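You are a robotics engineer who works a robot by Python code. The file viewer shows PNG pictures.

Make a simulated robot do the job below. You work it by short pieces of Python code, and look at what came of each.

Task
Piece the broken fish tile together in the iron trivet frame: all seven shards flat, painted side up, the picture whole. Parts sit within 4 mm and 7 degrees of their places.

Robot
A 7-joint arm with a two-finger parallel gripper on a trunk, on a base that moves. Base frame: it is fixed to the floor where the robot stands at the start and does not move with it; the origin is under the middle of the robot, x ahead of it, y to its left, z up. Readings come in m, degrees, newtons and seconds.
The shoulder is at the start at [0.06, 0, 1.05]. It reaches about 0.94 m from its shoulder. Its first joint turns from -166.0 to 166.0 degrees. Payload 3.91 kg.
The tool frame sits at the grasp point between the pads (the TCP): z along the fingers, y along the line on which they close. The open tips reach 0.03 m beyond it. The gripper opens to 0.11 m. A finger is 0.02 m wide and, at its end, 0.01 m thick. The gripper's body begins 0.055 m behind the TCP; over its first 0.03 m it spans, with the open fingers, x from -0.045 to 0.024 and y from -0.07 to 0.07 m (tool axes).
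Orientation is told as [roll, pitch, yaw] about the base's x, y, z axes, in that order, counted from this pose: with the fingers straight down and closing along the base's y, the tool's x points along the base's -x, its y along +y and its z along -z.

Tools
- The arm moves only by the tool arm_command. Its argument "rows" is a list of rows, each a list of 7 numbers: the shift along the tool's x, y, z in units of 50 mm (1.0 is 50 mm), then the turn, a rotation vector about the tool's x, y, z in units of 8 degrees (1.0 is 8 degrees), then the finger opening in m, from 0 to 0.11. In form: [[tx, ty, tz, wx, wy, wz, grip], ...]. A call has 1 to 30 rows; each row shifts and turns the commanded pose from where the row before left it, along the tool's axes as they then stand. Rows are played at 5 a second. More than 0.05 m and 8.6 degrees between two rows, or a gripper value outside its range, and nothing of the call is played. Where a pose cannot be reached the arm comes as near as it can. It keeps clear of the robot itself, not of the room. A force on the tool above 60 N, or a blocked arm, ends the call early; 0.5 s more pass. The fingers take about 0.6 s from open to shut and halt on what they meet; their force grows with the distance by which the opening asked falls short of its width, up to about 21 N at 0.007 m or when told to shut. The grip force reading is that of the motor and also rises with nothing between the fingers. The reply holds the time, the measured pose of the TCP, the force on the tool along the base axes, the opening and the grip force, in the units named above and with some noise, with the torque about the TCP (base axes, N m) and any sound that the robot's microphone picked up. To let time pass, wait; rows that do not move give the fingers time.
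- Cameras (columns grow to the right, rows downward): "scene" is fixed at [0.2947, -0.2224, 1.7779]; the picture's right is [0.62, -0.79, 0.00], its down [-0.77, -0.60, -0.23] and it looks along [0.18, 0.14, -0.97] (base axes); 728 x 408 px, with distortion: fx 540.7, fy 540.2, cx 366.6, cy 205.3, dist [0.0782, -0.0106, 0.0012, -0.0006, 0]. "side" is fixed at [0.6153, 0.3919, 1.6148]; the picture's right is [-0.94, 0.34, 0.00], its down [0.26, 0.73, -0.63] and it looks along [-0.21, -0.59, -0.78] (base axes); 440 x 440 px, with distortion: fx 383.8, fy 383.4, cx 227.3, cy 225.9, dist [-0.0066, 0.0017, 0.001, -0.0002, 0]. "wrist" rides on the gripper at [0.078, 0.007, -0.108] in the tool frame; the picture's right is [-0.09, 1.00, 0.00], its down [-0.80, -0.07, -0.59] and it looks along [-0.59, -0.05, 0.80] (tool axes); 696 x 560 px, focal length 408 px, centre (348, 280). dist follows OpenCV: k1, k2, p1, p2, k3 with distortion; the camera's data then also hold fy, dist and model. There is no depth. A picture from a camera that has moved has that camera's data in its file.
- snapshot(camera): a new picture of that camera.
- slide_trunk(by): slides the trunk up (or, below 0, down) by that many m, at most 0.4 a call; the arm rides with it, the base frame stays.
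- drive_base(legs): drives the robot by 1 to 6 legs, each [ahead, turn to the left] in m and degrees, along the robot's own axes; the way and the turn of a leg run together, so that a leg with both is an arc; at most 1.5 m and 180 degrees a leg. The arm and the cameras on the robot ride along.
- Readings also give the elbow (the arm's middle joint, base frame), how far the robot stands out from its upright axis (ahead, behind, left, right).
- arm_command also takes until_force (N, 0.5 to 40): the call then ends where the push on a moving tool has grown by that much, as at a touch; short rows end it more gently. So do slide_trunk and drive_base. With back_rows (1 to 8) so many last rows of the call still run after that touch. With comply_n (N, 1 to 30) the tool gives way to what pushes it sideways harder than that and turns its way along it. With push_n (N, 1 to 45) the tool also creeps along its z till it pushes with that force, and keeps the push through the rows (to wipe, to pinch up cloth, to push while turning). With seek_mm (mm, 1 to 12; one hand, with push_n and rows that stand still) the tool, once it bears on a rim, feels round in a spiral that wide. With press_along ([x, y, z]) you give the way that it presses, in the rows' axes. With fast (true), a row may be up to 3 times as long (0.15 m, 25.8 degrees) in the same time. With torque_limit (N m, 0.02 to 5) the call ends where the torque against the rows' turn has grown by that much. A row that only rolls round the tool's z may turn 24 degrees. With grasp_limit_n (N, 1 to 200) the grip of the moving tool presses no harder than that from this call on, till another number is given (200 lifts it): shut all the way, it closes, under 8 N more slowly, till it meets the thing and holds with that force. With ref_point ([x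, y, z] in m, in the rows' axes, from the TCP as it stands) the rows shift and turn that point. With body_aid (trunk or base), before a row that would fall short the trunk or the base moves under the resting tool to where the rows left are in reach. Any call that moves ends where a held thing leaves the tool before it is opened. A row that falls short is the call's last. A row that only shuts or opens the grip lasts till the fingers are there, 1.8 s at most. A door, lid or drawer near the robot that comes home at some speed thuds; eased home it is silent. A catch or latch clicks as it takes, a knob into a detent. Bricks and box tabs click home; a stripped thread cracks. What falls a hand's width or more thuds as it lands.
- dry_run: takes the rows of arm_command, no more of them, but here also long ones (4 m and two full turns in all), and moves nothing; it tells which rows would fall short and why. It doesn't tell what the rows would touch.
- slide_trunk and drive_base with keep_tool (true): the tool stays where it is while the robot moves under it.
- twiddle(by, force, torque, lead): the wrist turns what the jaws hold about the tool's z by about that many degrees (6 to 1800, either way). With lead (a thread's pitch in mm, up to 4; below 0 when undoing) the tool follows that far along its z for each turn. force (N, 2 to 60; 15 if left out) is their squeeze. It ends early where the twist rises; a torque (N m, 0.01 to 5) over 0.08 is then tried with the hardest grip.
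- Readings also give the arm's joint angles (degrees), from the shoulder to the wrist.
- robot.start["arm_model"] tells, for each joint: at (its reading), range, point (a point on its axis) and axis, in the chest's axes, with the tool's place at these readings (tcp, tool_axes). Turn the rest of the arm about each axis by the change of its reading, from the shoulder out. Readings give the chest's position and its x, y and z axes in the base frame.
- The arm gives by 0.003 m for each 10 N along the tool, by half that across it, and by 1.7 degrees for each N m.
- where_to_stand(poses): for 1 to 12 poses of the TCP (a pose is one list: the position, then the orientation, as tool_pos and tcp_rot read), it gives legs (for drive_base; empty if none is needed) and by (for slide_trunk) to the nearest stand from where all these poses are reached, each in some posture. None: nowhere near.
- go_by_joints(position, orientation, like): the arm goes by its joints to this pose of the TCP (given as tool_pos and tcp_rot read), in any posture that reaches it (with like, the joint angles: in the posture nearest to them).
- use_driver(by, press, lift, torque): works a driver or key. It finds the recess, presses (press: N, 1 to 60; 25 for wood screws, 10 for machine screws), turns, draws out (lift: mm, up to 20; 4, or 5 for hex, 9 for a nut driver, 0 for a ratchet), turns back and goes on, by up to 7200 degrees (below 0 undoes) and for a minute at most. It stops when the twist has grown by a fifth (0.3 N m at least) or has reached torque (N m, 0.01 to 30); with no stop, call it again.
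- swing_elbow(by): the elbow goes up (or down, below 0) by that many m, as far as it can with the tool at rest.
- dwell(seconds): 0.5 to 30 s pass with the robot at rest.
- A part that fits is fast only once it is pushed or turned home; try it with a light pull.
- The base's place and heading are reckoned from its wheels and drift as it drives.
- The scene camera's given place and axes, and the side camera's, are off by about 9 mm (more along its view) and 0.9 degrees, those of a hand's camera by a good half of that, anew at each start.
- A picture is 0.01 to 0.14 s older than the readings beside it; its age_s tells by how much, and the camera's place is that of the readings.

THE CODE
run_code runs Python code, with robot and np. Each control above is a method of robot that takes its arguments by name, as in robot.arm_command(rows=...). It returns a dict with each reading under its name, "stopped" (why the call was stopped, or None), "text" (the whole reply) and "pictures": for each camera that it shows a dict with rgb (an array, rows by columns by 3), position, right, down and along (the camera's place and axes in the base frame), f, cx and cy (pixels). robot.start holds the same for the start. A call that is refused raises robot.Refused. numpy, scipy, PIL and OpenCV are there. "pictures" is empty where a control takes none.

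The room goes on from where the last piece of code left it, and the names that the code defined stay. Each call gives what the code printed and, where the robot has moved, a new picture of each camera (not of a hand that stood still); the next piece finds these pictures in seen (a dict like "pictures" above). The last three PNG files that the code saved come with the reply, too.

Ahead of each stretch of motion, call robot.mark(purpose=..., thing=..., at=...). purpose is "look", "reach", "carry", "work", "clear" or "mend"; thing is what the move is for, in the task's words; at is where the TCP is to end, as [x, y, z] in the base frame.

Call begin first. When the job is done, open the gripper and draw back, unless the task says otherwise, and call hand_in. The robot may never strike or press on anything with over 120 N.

Request:
begin()

```text
The code runs in /workdir/runs/start0.
time_s: 0.0
tool_pos: [0.2072, -0.2724, 1.1156]
tcp_rot: [0.0, 0.0, 0.0]
wrist_force: [-0.6, 0.5, -0.1]
torque: [0.02, -0.01, 0.0]
gripper_width: 0.1099
finger_force: 0.1
joint angles: [14.8, -13.0, -40.3, 124.0, -9.2, 66.2, -50.6]
elbow: [-0.0025, -0.007, 1.426]
trunk travel left (down, up): [-0.495, 0.115]
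robot x, y, heading: [0.0011, 0.0016, 0.2]
stands out: [0.261, 0.25, 0.258, 0.342]
chest position: [-0.0004, 0.0005, 1.0505]
chest axes: [[1.0, 0.0, 0.0], [0.0, 1.0, 0.0], [0.0, 0.0, 1.0]]
at 0 s; pictures: scene, wrist, side
```

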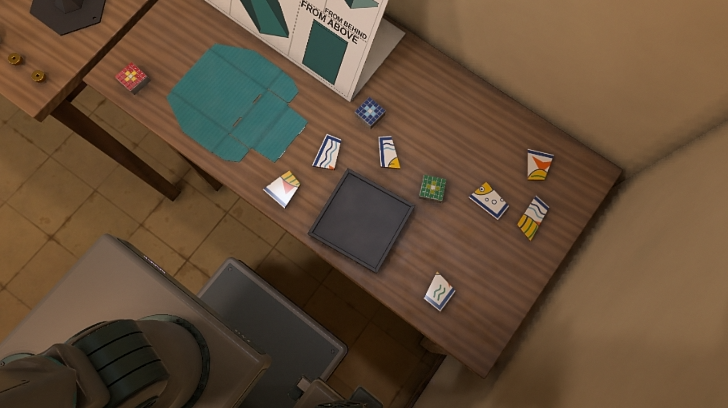

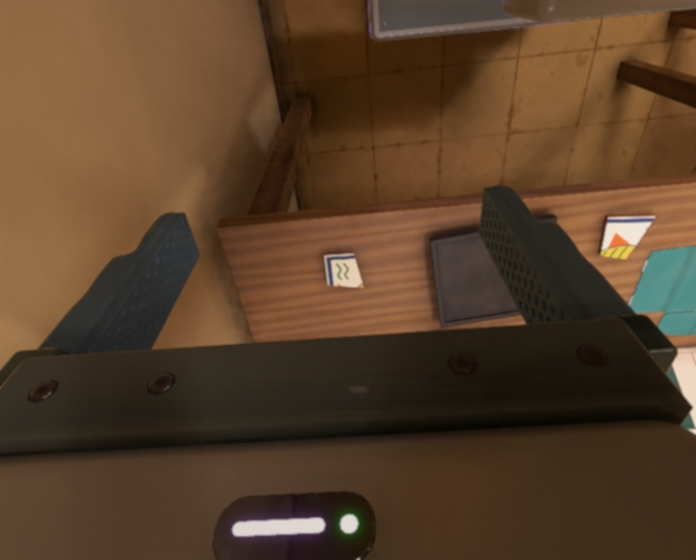

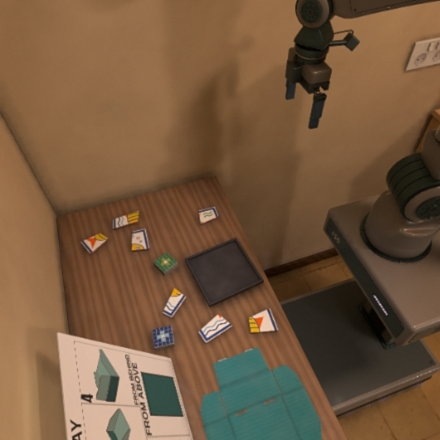

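```python
import cv2, json
from PIL import Image
print(robot.start.keys())
for k,v in robot.start.items():
    if k not in('pictures','text'): print(k,v)
P0=robot.start['pictures']
for k,v in P0.items():
    print(k,{a:b for a,b in v.items() if a!='rgb'})
im=P0['scene']['rgb']
Image.fromarray(im[100:330,250:570]).resize((1600,1150),Image.BICUBIC).save('a.png')
im=P0['side']['rgb']
Image.fromarray(im[180:360,60:300]).resize((1440,1080),Image.BICUBIC).save('b.png')
```

```text
dict_keys(['stopped', 'text', 'time_s', 'tool_pos', 'tcp_rot', 'wrist_force', 'torque', 'gripper_width', 'finger_force', 'joint angles', 'elbow', 'trunk travel left (down, up)', 'robot x, y, heading', 'stands out', 'chest position', 'chest axes', 'pictures', 'arm_model'])
stopped None
time_s 0.0
tool_pos [0.2072, -0.2724, 1.1156]
tcp_rot [0.0, 0.0, 0.0]
wrist_force [-0.6, 0.5, -0.1]
torque [0.02, -0.01, 0.0]
gripper_width 0.1099
finger_force 0.1
joint angles [14.8, -13.0, -40.3, 124.0, -9.2, 66.2, -50.6]
elbow [-0.0025, -0.007, 1.426]
trunk travel left (down, up) [-0.495, 0.115]
robot x, y, heading [0.0011, 0.0016, 0.2]
stands out [0.261, 0.25, 0.258, 0.342]
chest position [-0.0004, 0.0005, 1.0505]
chest axes [[1.0, 0.0, 0.0], [0.0, 1.0, 0.0], [0.0, 0.0, 1.0]]
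arm_model {'at': [14.8, -13.01, -40.27, 124.03, -9.15, 66.24, -50.62], 'range': [[-164.0, 164.0], [-84.0, 118.0], [-147.0, 147.0], [2.0, 147.0], [-164.0, 164.0], [-115.0, 115.0], [-172.0, 172.0]], 'point': [[0.06, 0.0, -0.1599], [0.06, 0.0, 0.0001], [0.0352, 0.0065, 0.1111], [-0.0017, -0.009, 0.3768], [0.0682, -0.1036, 0.3658], [0.2064, -0.272, 0.2699], [0.2064, -0.272, 0.1999]], 'axis': [[0.0, 0.0, -1.0], [0.2554, 0.9668, 0.0], [-0.2176, 0.0575, 0.9743], [0.8038, 0.5768, 0.1455], [0.5806, -0.7075, -0.4029], [0.773, 0.6344, -0.0001], [0.0, -0.0001, -1.0]], 'slides': [False, False, False, False, False, False, False], 'tcp': [0.2064, -0.272, 0.0649], 'tool_axes': [[-1.0, 0.0, 0.0], [0.0, 1.0, -0.0001], [0.0, -0.0001, -1.0]]}
scene {'position': array([ 0.2947, -0.2224,  1.7779]), 'right': array([ 0.6174, -0.7866,  0.    ]), 'down': array([-0.7651, -0.6005, -0.2323]), 'along': array([ 0.1827,  0.1434, -0.9727]), 'f': 540.7, 'cx': 366.6, 'cy': 205.3, 'fy': 540.2, 'dist': array([ 0.0782, -0.0106,  0.0012, -0.0006,  0.    ]), 'model': 'radial', 'age_s': 0.092}
wrist {'position': array([ 0.1282, -0.2659,  1.2231]), 'right': array([8.790e-02, 9.961e-01, 6.000e-04]), 'down': array([ 0.8011, -0.071 ,  0.5943]), 'along': array([ 0.592 , -0.0518, -0.8043]), 'f': 407.8, 'cx': 348.0, 'cy': 280.0, 'age_s': 0.021}
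side {'position': array([0.6153, 0.3919, 1.6148]), 'right': array([-0.9412,  0.3378,  0.    ]), 'down': array([ 0.2621,  0.7303, -0.6309]), 'along': array([-0.2131, -0.5938, -0.7759]), 'f': 383.8, 'cx': 227.3, 'cy': 225.9, 'fy': 383.4, 'dist': array([-0.0066,  0.0017,  0.001 , -0.0002,  0.    ]), 'model': 'radial', 'age_s': 0.062}
at 0 s; pictures: a.png, b.png
```

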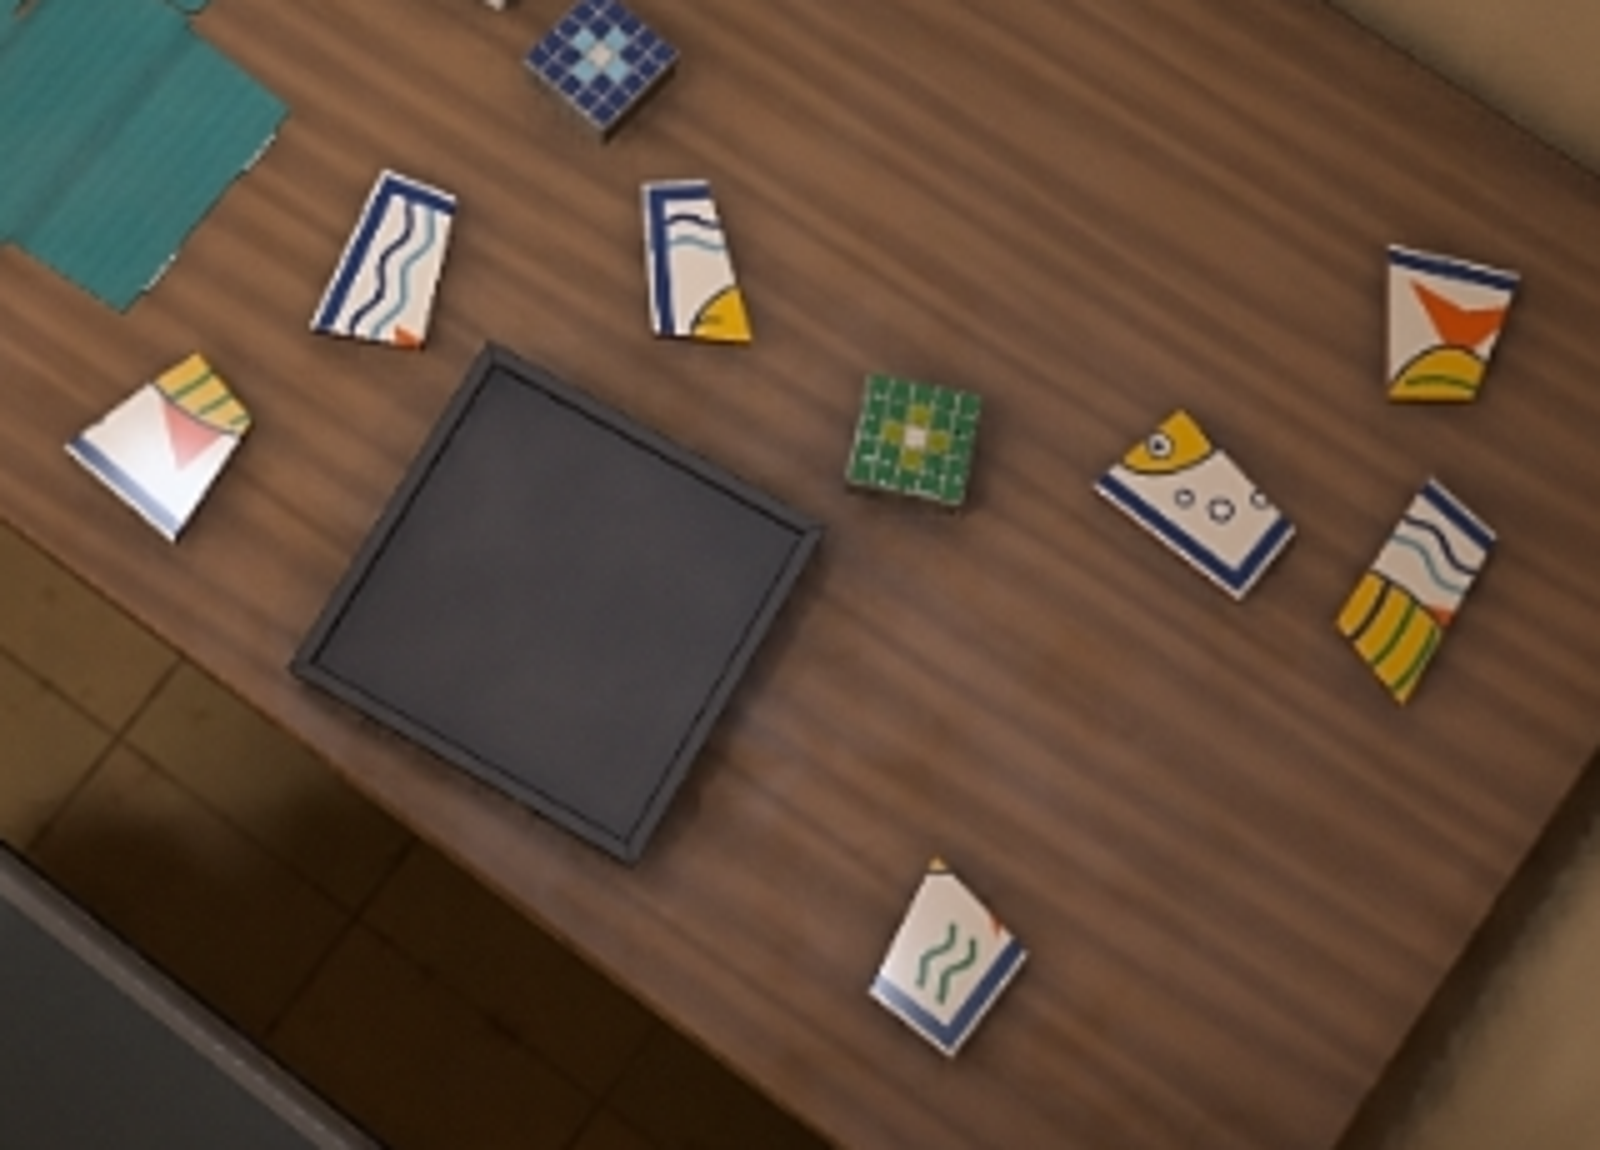

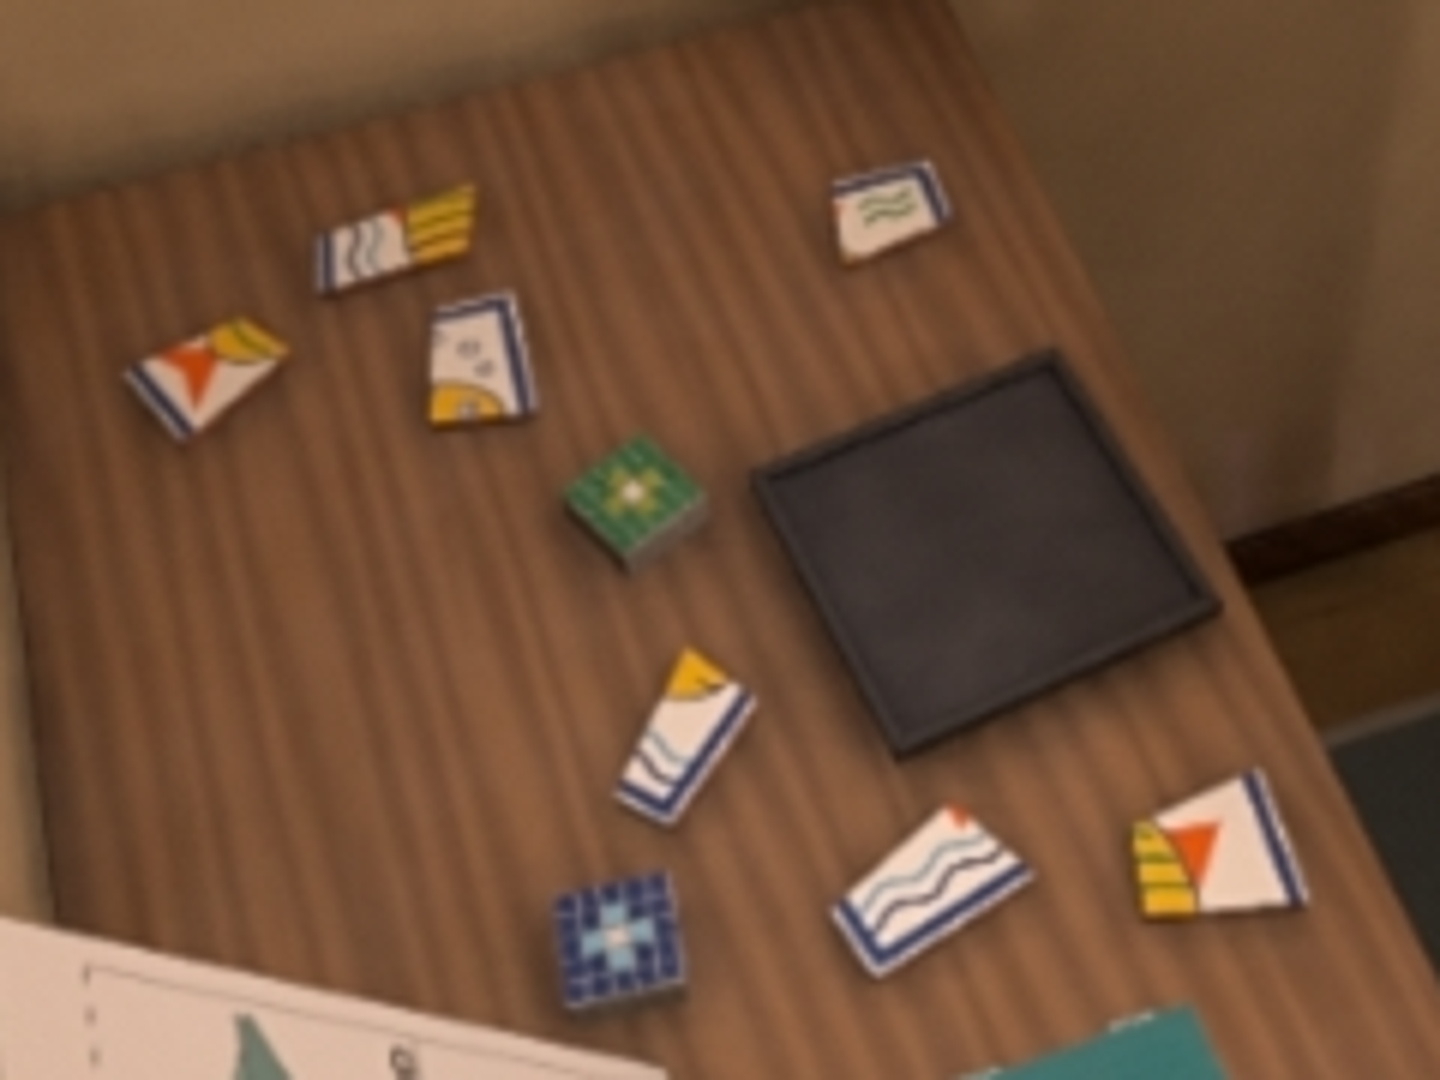

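```python
def avg(cam,n=8):
    ims=[];
    for i in range(n):
        r=robot.snapshot(camera=cam)
        p=r['pictures'][cam]; ims.append(p['rgb'].astype(np.float32))
    q=dict(p); q['rgb']=np.mean(ims,0); return q
def proj(c,X):
    X=np.atleast_2d(np.asarray(X,float))-c['position']
    x=X@c['right']; y=X@c['down']; z=X@c['along']
    x=x/z;y=y/z
    if 'dist' in c:
        k1,k2,p1,p2,k3=c['dist']; r2=x*x+y*y; s=1+k1*r2+k2*r2**2+k3*r2**3
        x,y=x*s+2*p1*x*y+p2*(r2+2*x*x), y*s+p1*(r2+2*y*y)+2*p2*x*y
    return np.c_[c['f']*x+c['cx'],c.get('fy',c['f'])*y+c['cy']]
def ray(c,uv):
    uv=np.atleast_2d(np.asarray(uv,float))
    K=np.array([[c['f'],0,c['cx']],[0,c.get('fy',c['f']),c['cy']],[0,0,1]])
    n=cv2.undistortPoints(uv.reshape(-1,1,2),K,np.asarray(c.get('dist',np.zeros(5)),float)).reshape(-1,2)
    d=n[:,:1]*c['right']+n[:,1:]*c['down']+c['along']
    return d/np.linalg.norm(d,axis=1,keepdims=True)
def onz(c,uv,z):
    d=ray(c,uv); t=(z-c['position'][2])/d[:,2]
    return c['position']+d*t[:,None]
def tri(cs,uvs):
    A=np.zeros((3,3));b=np.zeros(3)
    ds=[ray(c,u)[0] for c,u in zip(cs,uvs)]
    for c,d in zip(cs,ds):
        M=np.eye(3)-np.outer(d,d);A+=M;b+=M@c['position']
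    X=np.linalg.solve(A,b)
    return X,[np.linalg.norm(np.cross(X-c['position'],d)) for c,d in zip(cs,ds)]
def save(im,name): Image.fromarray(np.clip(im,0,255).astype(np.uint8)).save(name)
def crop(c,x0,y0,w,h,s,name=None,gain=1):
    im=cv2.resize(c['rgb'][y0:y0+h,x0:x0+w].astype(np.float32),None,fx=s,fy=s,interpolation=cv2.INTER_CUBIC)*gain
    if name: save(im,name)
    return im
S0=avg('scene');D0=avg('side');W0=avg('wrist')
def sc(u,v): return [250+(u+.5)/5-.5,100+(v+.5)/5-.5]
def sd(u,v): return [60+(u+.5)/6-.5,180+(v+.5)/6-.5]
for a,b in [((916,437),(632,492)),((600,57),(617,935)),((488,342),(897,752)),((825,527),(752,473)),((633,862),(1054,347)),((290,667),(1221,603)),((1402,703),(474,185)),((1520,274),(125,375)),((66,446),(1304,902)),((950,1056),(930,160)),((750,342),(689,648))]:
    print(tri([S0,D0],[sc(*a),sd(*b)]))
crop(W0,300,180,380,170,4,'a.png')
crop(S0,250,100,320,230,5,'b.png',1.2)
```

```text
(array([ 0.57867193, -0.15680563,  0.82377443]), [np.float64(0.0031287216899722383), np.float64(0.003128721689972302)])
(array([0.62806476, 0.02638626, 0.819434  ]), [np.float64(0.005090659159684602), np.float64(0.005090659159684586)])
(array([ 0.51174246, -0.01015282,  0.81873678]), [np.float64(0.0033801933502962517), np.float64(0.003380193350296144)])
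(array([ 0.53038824, -0.15061244,  0.82260201]), [np.float64(0.0021274461078987375), np.float64(0.0021274461078988342)])
(array([ 0.39046769, -0.17007802,  0.82320482]), [np.float64(0.0011763986044931024), np.float64(0.0011763986044932334)])
(array([ 0.37070217, -0.02996565,  0.81835295]), [np.float64(0.0018972824098558928), np.float64(0.001897282409856006)])
(array([ 0.60682266, -0.35071722,  0.81871386]), [np.float64(0.002334666972488739), np.float64(0.002334666972488669)])
(array([ 0.76952283, -0.29450042,  0.81646247]), [np.float64(0.003578863729244382), np.float64(0.0035788637292441137)])
(array([0.3862576 , 0.09139611, 0.80261326]), [np.float64(0.003193673732811129), np.float64(0.00319367373281113)])
(array([ 0.40544739, -0.29714415,  0.81708426]), [np.float64(0.0003232563976938643), np.float64(0.00032325639769395455)])
(array([ 0.5742863 , -0.08539247,  0.810795  ]), [np.float64(0.0036009578966607835), np.float64(0.0036009578966607766)])
at 0 s; pictures: a.png, b.png
```

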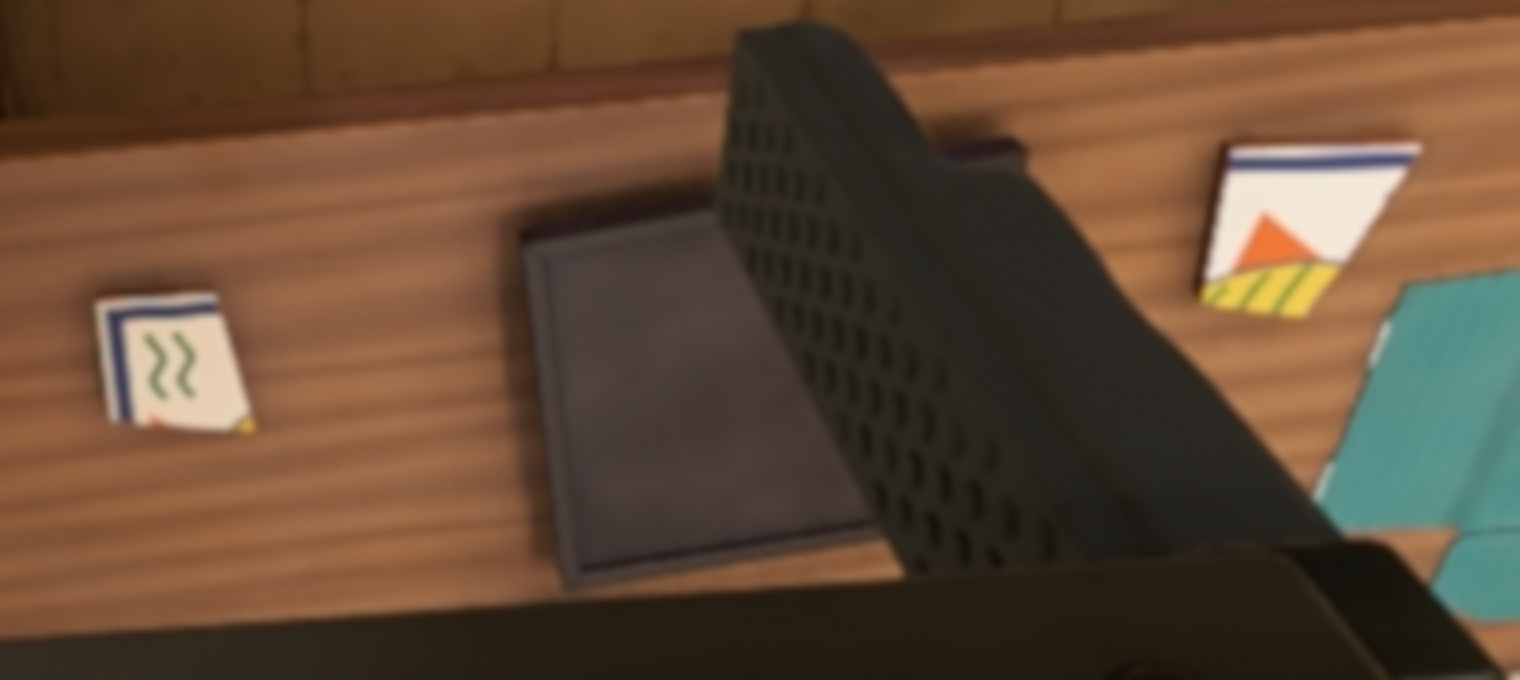

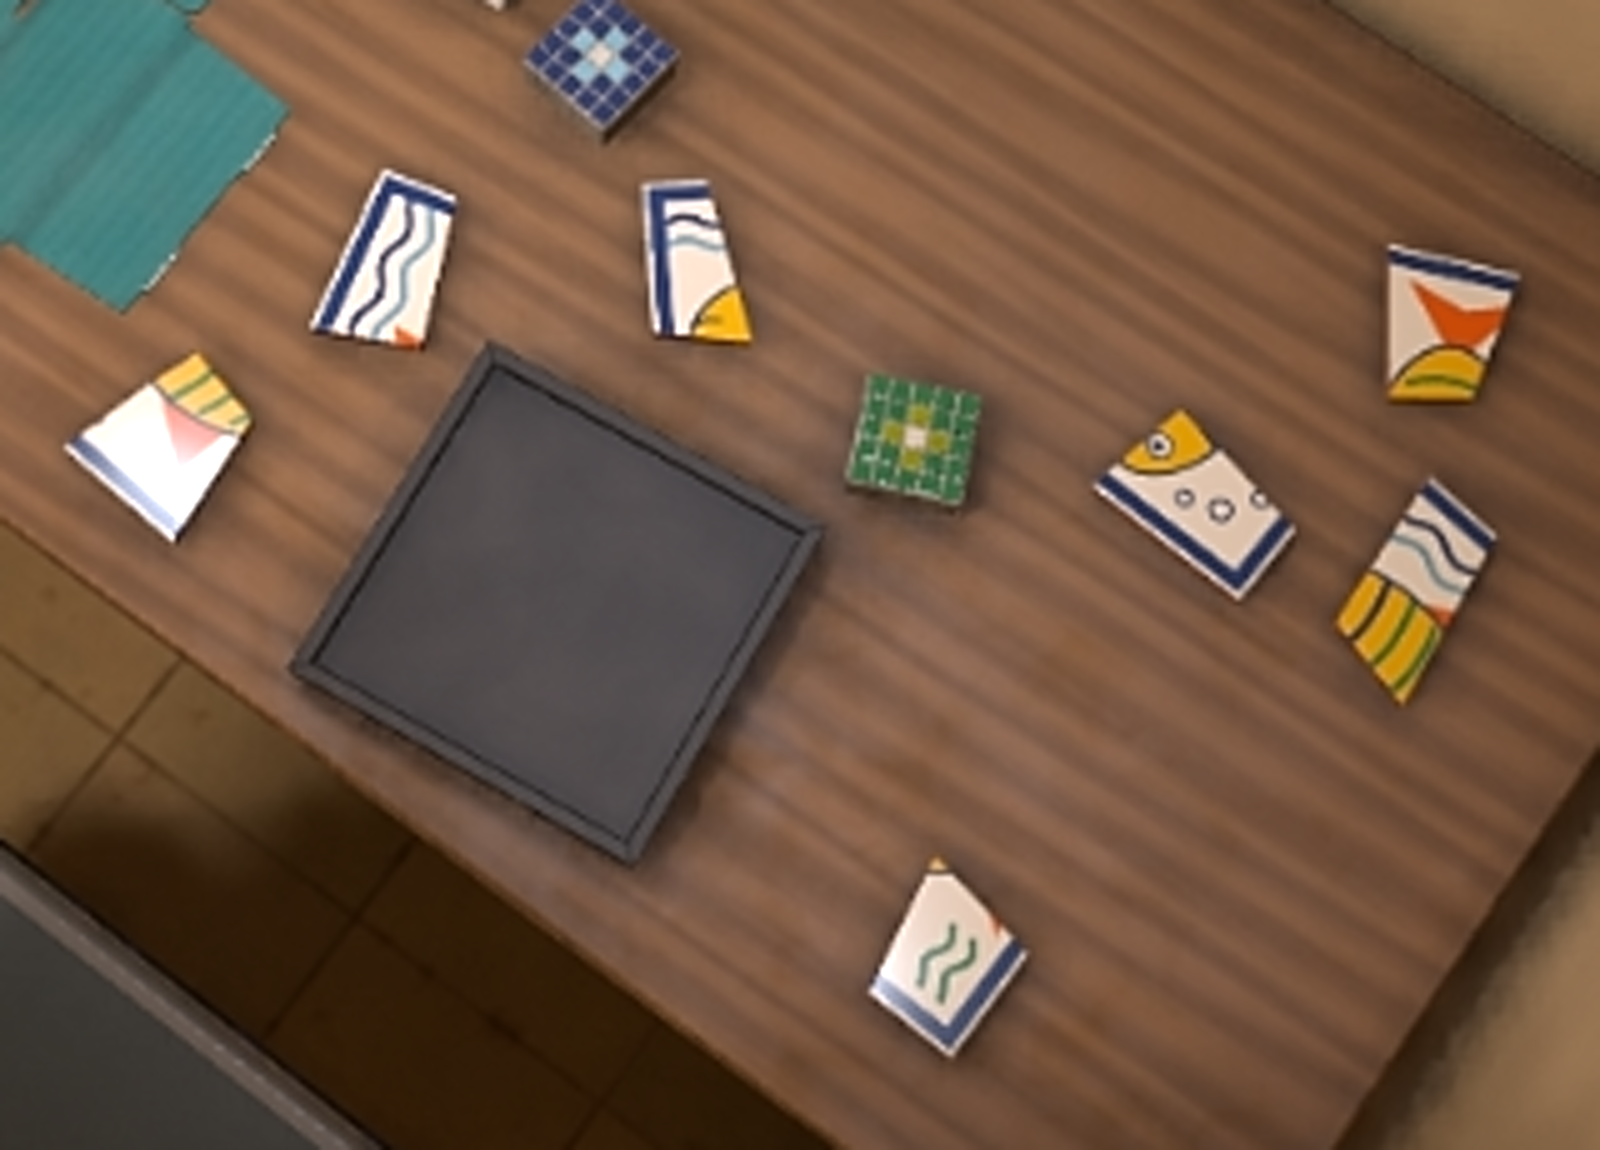

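```python
def ortho(c,xc,yc,z,hx,hy,res=0.00025,ang=0):
    # picture: up = +x, left = +y
    nx=int(round(2*hx/res));ny=int(round(2*hy/res))
    a=hx-(np.arange(nx)+.5)*res;b=hy-(np.arange(ny)+.5)*res
    A,B=np.meshgrid(a,b,indexing='ij')
    ca,sa=np.cos(np.radians(ang)),np.sin(np.radians(ang))
    X=np.c_[xc+ca*A.ravel()-sa*B.ravel(),yc+sa*A.ravel()+ca*B.ravel(),np.full(A.size,z)]
    uv=proj(c,X).astype(np.float32)
    return cv2.remap(c['rgb'].astype(np.float32),uv[:,0].reshape(nx,ny),uv[:,1].reshape(nx,ny),cv2.INTER_CUBIC)
save(ortho(S0,0.575,-0.13,0.812,0.225,0.29,0.0004)*1.15,'a.png')
corn={'A':[(66,446),(196,352),(255,420),(176,542)],
'B':[(386,169),(458,197),(422,349),(310,329)],
'C':[(641,184),(708,180),(752,343),(652,336)],
'D':[(1182,409),(1297,531),(1241,600),(1093,486)],
'E':[(1389,244),(1521,274),(1473,401),(1389,402)],
'F':[(1431,477),(1498,537),(1403,705),(1336,625)],
'G':[(937,857),(1028,954),(951,1058),(869,992)]}
poly0={}
for k,v in corn.items():
    p=onz(S0,[sc(*a) for a in v],0.812)[:,:2]; poly0[k]=p
    e=np.roll(p,-1,0)-p; L=np.linalg.norm(e,axis=1); an=np.degrees(np.arctan2(e[:,1],e[:,0]))
    print(k,np.round(p.mean(0),4),np.round(L*1000,1),np.round(180-(np.roll(an,1)-an)%360,1), round(cv2.contourArea((p*1000).astype(np.float32))))
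fo=onz(S0,[sc(*a) for a in [(488,342),(825,527),(633,864),(290,667)]],0.818)
fi=onz(S0,[sc(*a) for a in [(495,361),(806,533),(626,844),(311,662)]],0.818)
for p in(fo,fi):
    e=np.roll(p,-1,0)-p;print(p,np.linalg.norm(e,axis=1),np.degrees(np.arctan2(e[:,1],e[:,0])))
```

```text
A [0.4089 0.0605] [59.1 34.7 54.  55.3] [ 79.1  92.8 108.6  79.5] 2492
B [0.5134 0.0404] [29.6 61.4 42.6 69.1] [ 91.1 100.2  91.5  77.2] 2329
C [ 0.5817 -0.0464] [25.4 66.4 37.4 60.3] [ 90.  100.1  72.1  97.8] 1948
D [ 0.6227 -0.253 ] [60.8 33.8 67.  45. ] [89.4 99.6 90.5 80.5] 2499
E [ 0.7325 -0.2835] [49.2 53.5 30.6 61.6] [ 79.7  80.8 114.   85.6] 2240
F [ 0.646  -0.3307] [31.8 73.1 36.5 67.2] [ 79.2 103.4  68.6 108.8] 2292
G [ 0.4303 -0.2778] [45.9 45.8 36.  53.8] [ 70.5  99.5  89.3 100.7] 1987
[[ 0.50879588 -0.0086158   0.818     ]
 [ 0.52951685 -0.14942197  0.818     ]
 [ 0.38936896 -0.16970349  0.818     ]
 [ 0.36905192 -0.02900705  0.818     ]] [0.14232265 0.1416078  0.1421558  0.14122385] [ -81.62846523 -171.76560032   98.21690608    8.30192888]
[[ 0.50464316 -0.0152449   0.818     ]
 [ 0.52344084 -0.1453308   0.818     ]
 [ 0.39341522 -0.16341102  0.818     ]
 [ 0.37511737 -0.03378449  0.818     ]] [0.13143703 0.13127664 0.1309116  0.13084589] [ -81.77755625 -172.08371319   98.03468664    8.14566441]
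at 0 s; pictures: a.png
```

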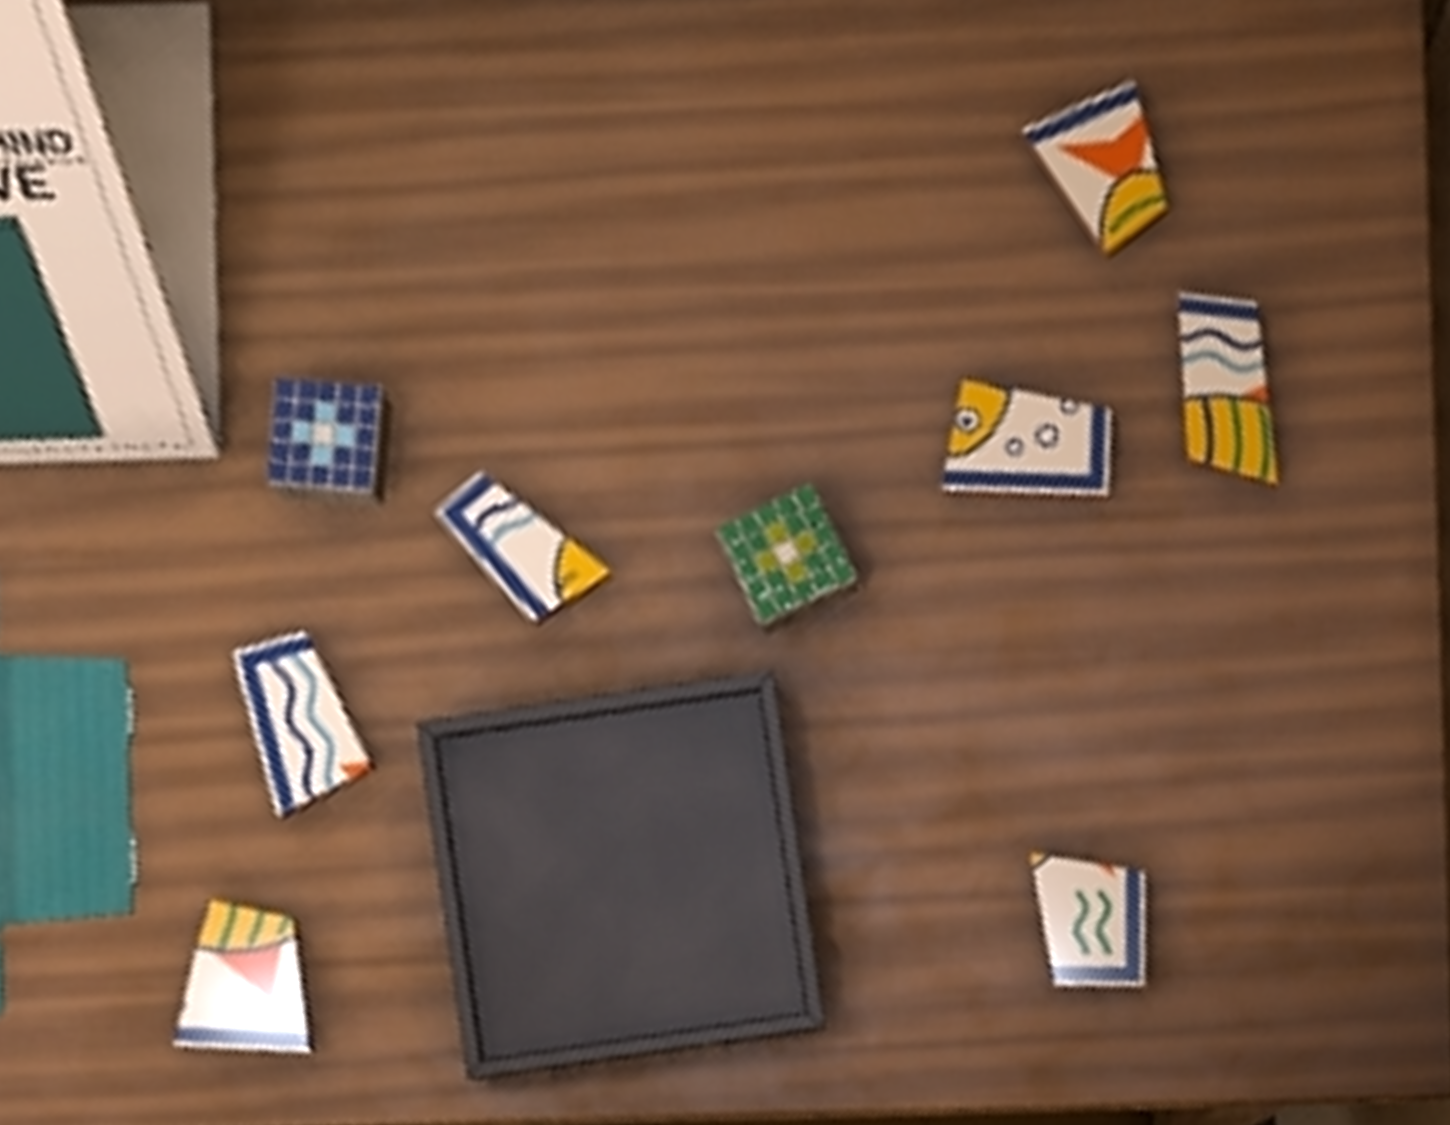

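```python
from scipy.spatial.transform import Rotation as Rot
from scipy.optimize import least_squares
def R2(a):
    a=np.radians(a);return np.array([[np.cos(a),-np.sin(a)],[np.sin(a),np.cos(a)]])
# tile coords: u right, v up.  borders: (shard, i, j, side)
bord=[('A',3,0,'T'),('B',3,0,'B'),('B',0,1,'L'),('C',3,0,'R'),('C',0,1,'B'),('D',1,2,'T'),('D',2,3,'R'),('E',0,1,'L'),('F',0,1,'B'),('G',1,2,'L'),('G',2,3,'T')]
same=[('A',0,'D',1),('A',3,'G',3),('G',1,'E',1),('E',0,'B',1),('B',3,'F',1),('F',0,'C',1),('C',3,'D',3),('B',2,'E',3)]
online=[('A',1,'D',0,1),('A',2,'G',3,0),('G',0,'E',1,2),('E',2,'F',1,2),('B',2,'F',1,2),('C',2,'F',3,0),('C',2,'D',3,0),('F',3,'D',3,0),('A',1,'F',2,3),('A',2,'E',1,2),('F',2,'A',1,2)]
keys='ABCDEFG'
def layout(poly,verbose=True):
    loc={k:(poly[k]-poly[k].mean(0))*1000 for k in keys}
    sd_={'T':0,'R':-90,'B':180,'L':90}
    x0=[]
    c0=dict(A=(0,35),B=(-30,-45),C=(45,-30),D=(43,30),E=(-35,0),F=(15,-28),G=(-42,40))
    for k in keys:
        _,i,j,s=[b for b in bord if b[0]==k][0];e=loc[k][j]-loc[k][i]
        x0+=[*c0[k],sd_[s]-np.degrees(np.arctan2(e[1],e[0]))]
    def pl(x): return {k:loc[k]@R2(x[3*n+2]).T+x[3*n:3*n+2] for n,k in enumerate(keys)}
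    def f(x):
        P=pl(x);h=x[-1];r=[]
        for k,i,j,s in bord:
            for m in(i,j): p=P[k][m];r.append({'T':p[1],'B':-p[1],'R':p[0],'L':-p[0]}[s]-h)
        for a,i,b,j in same:r+=list(P[a][i]-P[b][j])
        for a,i,b,j,m in online:
            e=P[b][m]-P[b][j];e/=np.linalg.norm(e);d=P[a][i]-P[b][j];r.append(e[0]*d[1]-e[1]*d[0])
        return np.array(r)
    s=least_squares(f,x0+[63.])
    if verbose: print(np.round(s.fun,1),s.x[-1])
    return pl(s.x),s.x
LP,lx=layout(poly0)
for k in keys: print(k,np.round(LP[k],1).tolist())
N=840;g=(np.arange(N)-N/2+.5)/6;U,V=np.meshgrid(g,-g);out=np.zeros((N,N,3))
for n,k in enumerate(keys):
    q=(np.c_[U.ravel(),V.ravel()]-lx[3*n:3*n+2])@R2(lx[3*n+2])/1000+poly0[k].mean(0)
    uv=proj(S0,np.c_[q,np.full(len(q),0.812)]).astype(np.float32)
    im=cv2.remap(S0['rgb'],uv[:,0].reshape(N,N),uv[:,1].reshape(N,N),cv2.INTER_CUBIC)
    m=np.zeros((N,N),np.uint8);cv2.fillPoly(m,[np.int32(LP[k]*[6,-6]+N/2)],1);out[m>0]=im[m>0]
save(out*1.15,'a.png')
a=crop(W0,30,170,200,200,4,gain=2);b=crop(W0,460,160,200,200,4,gain=2);save(np.hstack([a,b]),'b.png')
def Rtool(yaw,roll=0,pitch=0): return Rot.from_euler('xyz',[roll,pitch,yaw],degrees=True).as_matrix()@np.diag([-1.,1,-1])
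for k in keys:
  for yaw in (0,90,-90,180):
    p=poly0[k].mean(0)
    r=robot.where_to_stand(poses=[[p[0],p[1],0.835,0,0,yaw]])
    print(k,yaw,r['text'].replace('\n',' | ')[:200])
```

```text
[-0.4 -0.   0.  -0.6 -0.1  0.2  0.2  0.1  0.3  0.3  0.6  0.4 -0.4 -0.1
  0.1 -0.   0.3 -0.1 -0.3 -0.1 -0.1 -0.3 -0.1 -0.6  0.2 -0.1  0.3  0.1
  0.1  0.5  0.2 -0.1  0.3  0.   0.3  0.8 -0.4 -0.   0.8  0.6  0.3  0.1
 -0.5 -0.2  0.1 -0.7  0.6  0.1  0.1] 62.89965897408858
A [[28.6, 62.9], [17.8, 4.8], [-16.5, 9.5], [-26.7, 62.5]]
B [[-62.8, -62.3], [-63.1, -32.7], [-2.8, -21.3], [6.3, -62.9]]
C [[63.0, -63.2], [37.6, -63.2], [26.0, 2.2], [63.1, -2.9]]
D [[18.4, 3.5], [28.8, 63.5], [62.5, 63.3], [62.8, -3.7]]
E [[-63.0, -32.2], [-62.9, 17.0], [-10.1, 8.3], [-2.3, -21.3]]
F [[37.9, -63.2], [6.1, -62.8], [-10.0, 8.5], [26.1, 3.0]]
G [[-17.2, 9.7], [-62.6, 17.1], [-62.8, 62.8], [-26.9, 62.6]]
A 0 legs: [] | by: 0.0
A 90 legs: [] | by: 0.0
A -90 legs: [] | by: 0.0
A 180 legs: [] | by: 0.0
B 0 legs: [] | by: 0.0
B 90 legs: [] | by: 0.0
B -90 legs: [] | by: 0.0
B 180 legs: [] | by: 0.0
C 0 legs: [] | by: 0.0
C 90 legs: [] | by: 0.0
C -90 legs: [] | by: 0.0
C 180 legs: [] | by: 0.0
D 0 legs: [[0.075, 0.0]] | by: 0.0
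D 90 legs: [[0.075, 0.0]] | by: 0.0
D -90 legs: [[0.075, 0.0]] | by: 0.0
D 180 legs: [[0.075, 0.0]] | by: 0.0
E 0 legs: [[0.0, -26.6], [0.1677, 0.0], [0.0, 26.6]] | by: 0.0
E 90 legs: [[0.0, -26.6], [0.1677, 0.0], [0.0, 26.6]] | by: 0.0
E -90 legs: [[0.0, -26.6], [0.1677, 0.0], [0.0, 26.6]] | by: 0.0
E 180 legs: [[0.0, -26.6], [0.1677, 0.0], [0.0, 26.6]] | by: 0.0
F 0 legs: [[0.0, -45.0], [0.1061, 0.0], [0.0, 45.0]] | by: 0.0
F 90 legs: [[0.0, -45.0], [0.1061, 0.0], [0.0, 45.0]] | by: 0.0
F -90 legs: [[0.0, -45.0], [0.1061, 0.0], [0.0, 45.0]] | by: 0.0
F 180 legs: [[0.0, -45.0], [0.1061, 0.0], [0.0, 45.0]] | by: 0.0
G 0 legs: [] | by: 0.0
G 90 legs: [] | by: 0.0
G -90 legs: [] | by: 0.0
G 180 legs: [] | by: 0.0
at 0 s; pictures: scene, wrist, side, a.png, b.png
```

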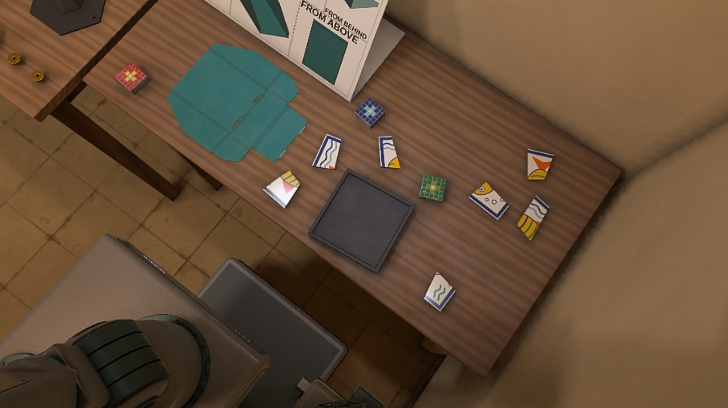

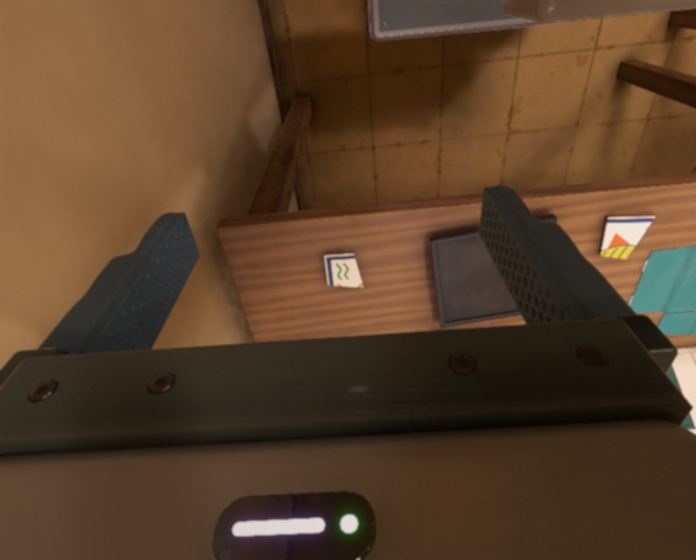

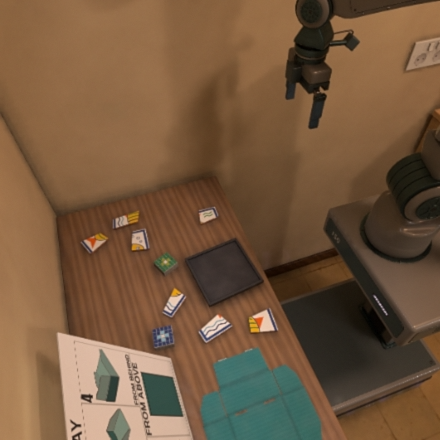

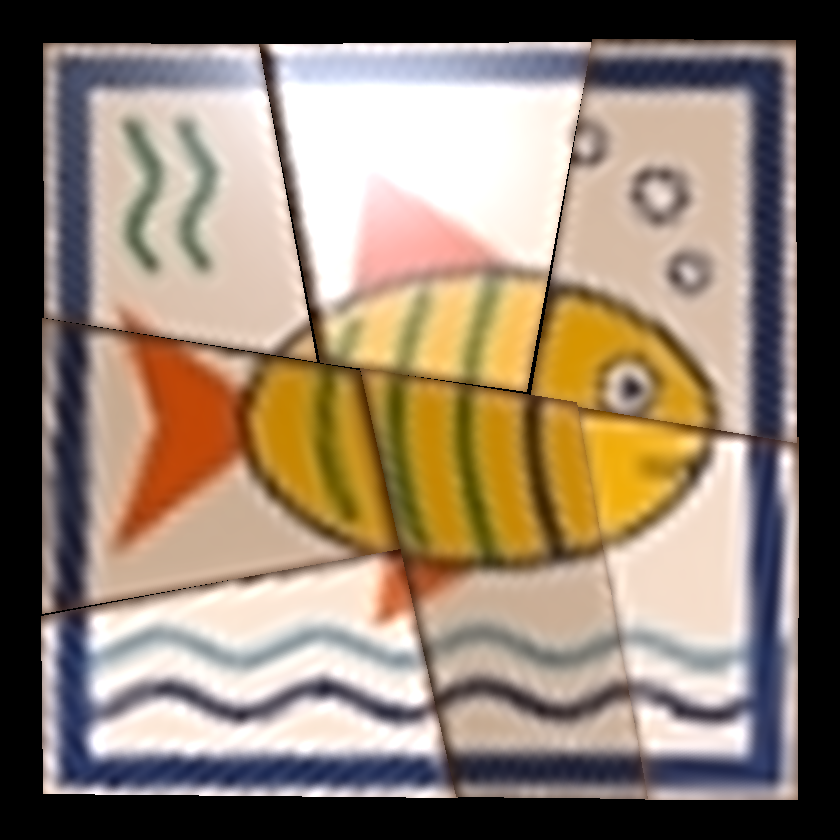

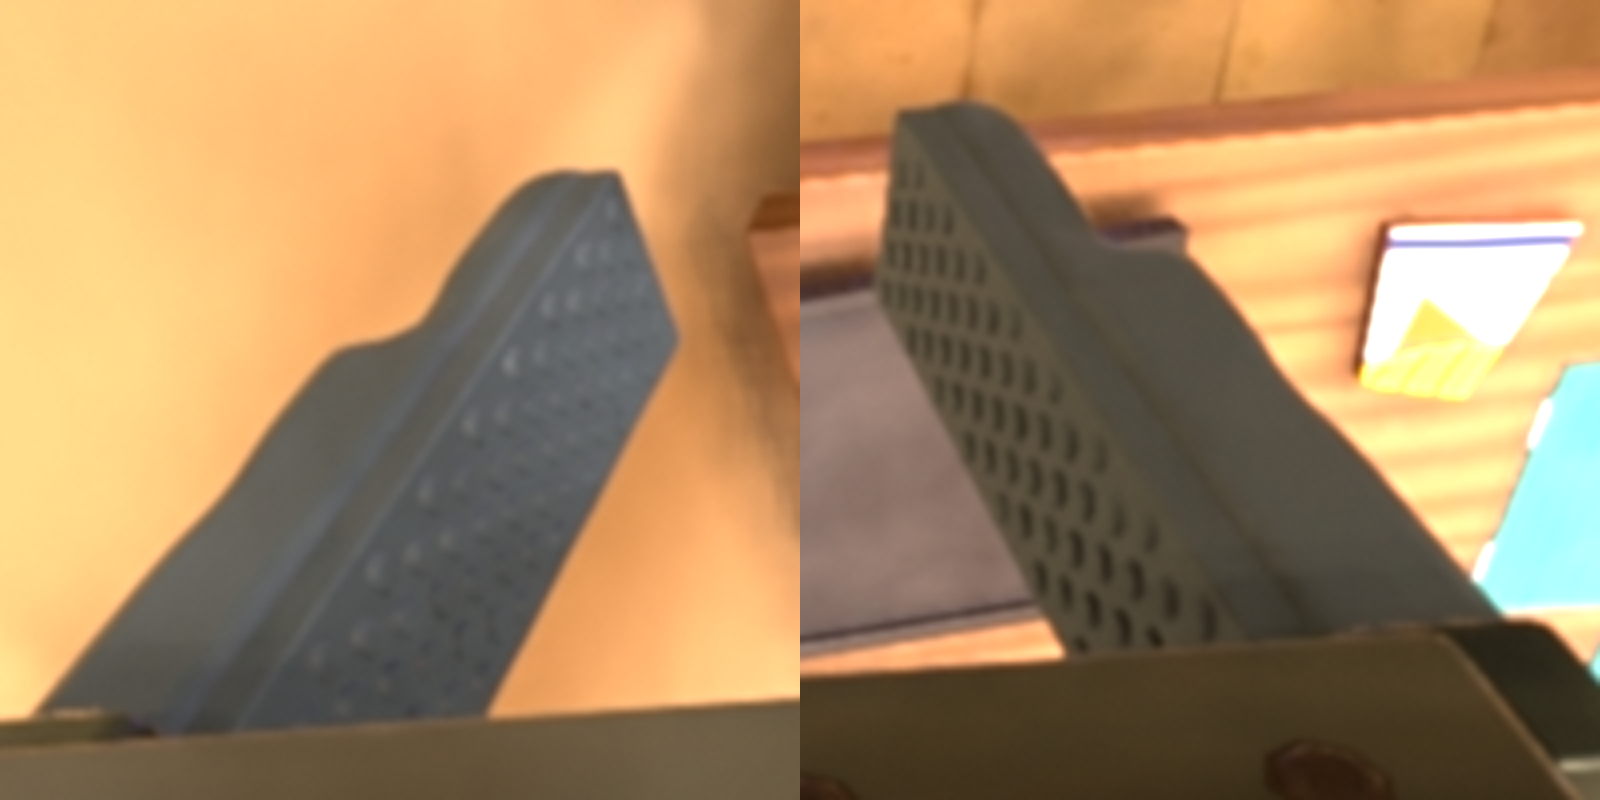

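```python
crop(S0,60,200,400,208,4,'a.png',1.5);crop(D0,240,130,200,300,4,'b.png',1.5)
print('chest corners',tri([S0,D0],[(268,362),(329,208)]))
print(onz(S0,[(108,235),(268,362)],0.89))
print('base',onz(S0,[(230,258),(347,348)],0.25),onz(S0,[(230,258),(347,348)],0.15))
print('table',onz(S0,[(84,78),(486,377),(623,172)],0.803))
st={}
def rows_to(p0,R0,pts):
    rows=[]
    for p,R,g in pts:
        rows.append([*(R0.T@(np.array(p)-p0)/0.05),*(np.degrees(Rot.from_matrix(R0.T@R).as_rotvec())/8),g]);p0=np.array(p);R0=R
    return [[float(x) for x in r] for r in rows]
p0=np.array(robot.start['tool_pos'])
for dx in (0,0.05,0.08,0.12):
  for k in 'DFE':
    p=poly0[k].mean(0)
    r=robot.dry_run(rows=rows_to(p0,Rtool(0),[([0.45,-0.2,0.92],Rtool(0),.1),([p[0]-dx,p[1],0.88],Rtool(0),.1),([p[0]-dx,p[1],0.835],Rtool(0),.1)]))
    print(dx,k,r['text'].replace('\n',' | ')[:300])
```

```text
chest corners (array([ 0.16548143, -0.12470126,  0.90102223]), [np.float64(0.004574099264054328), np.float64(0.0045740992640543035)])
[[ 0.16085237  0.21082376  0.89      ]
 [ 0.16789254 -0.12589184  0.89      ]]
base [[ 0.22343717  0.21162348  0.25      ]
 [ 0.23507658 -0.20156988  0.25      ]] [[ 0.21877307  0.24003002  0.15      ]
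 [ 0.23117427 -0.20020656  0.15      ]]
table [[ 0.34135038  0.50245714  0.803     ]
 [ 0.36674817 -0.42463876  0.803     ]
 [ 0.82105778 -0.41280331  0.803     ]]
0 D every row is in reach
0 F every row is in reach
0 E every row is in reach
0.05 D every row is in reach
0.05 F every row is in reach
0.05 E every row is in reach
0.08 D every row is in reach
0.08 F every row is in reach
0.08 E every row is in reach
0.12 D every row is in reach
0.12 F every row is in reach
0.12 E every row is in reach
at 0 s; pictures: scene, wrist, side, a.png, b.png
```

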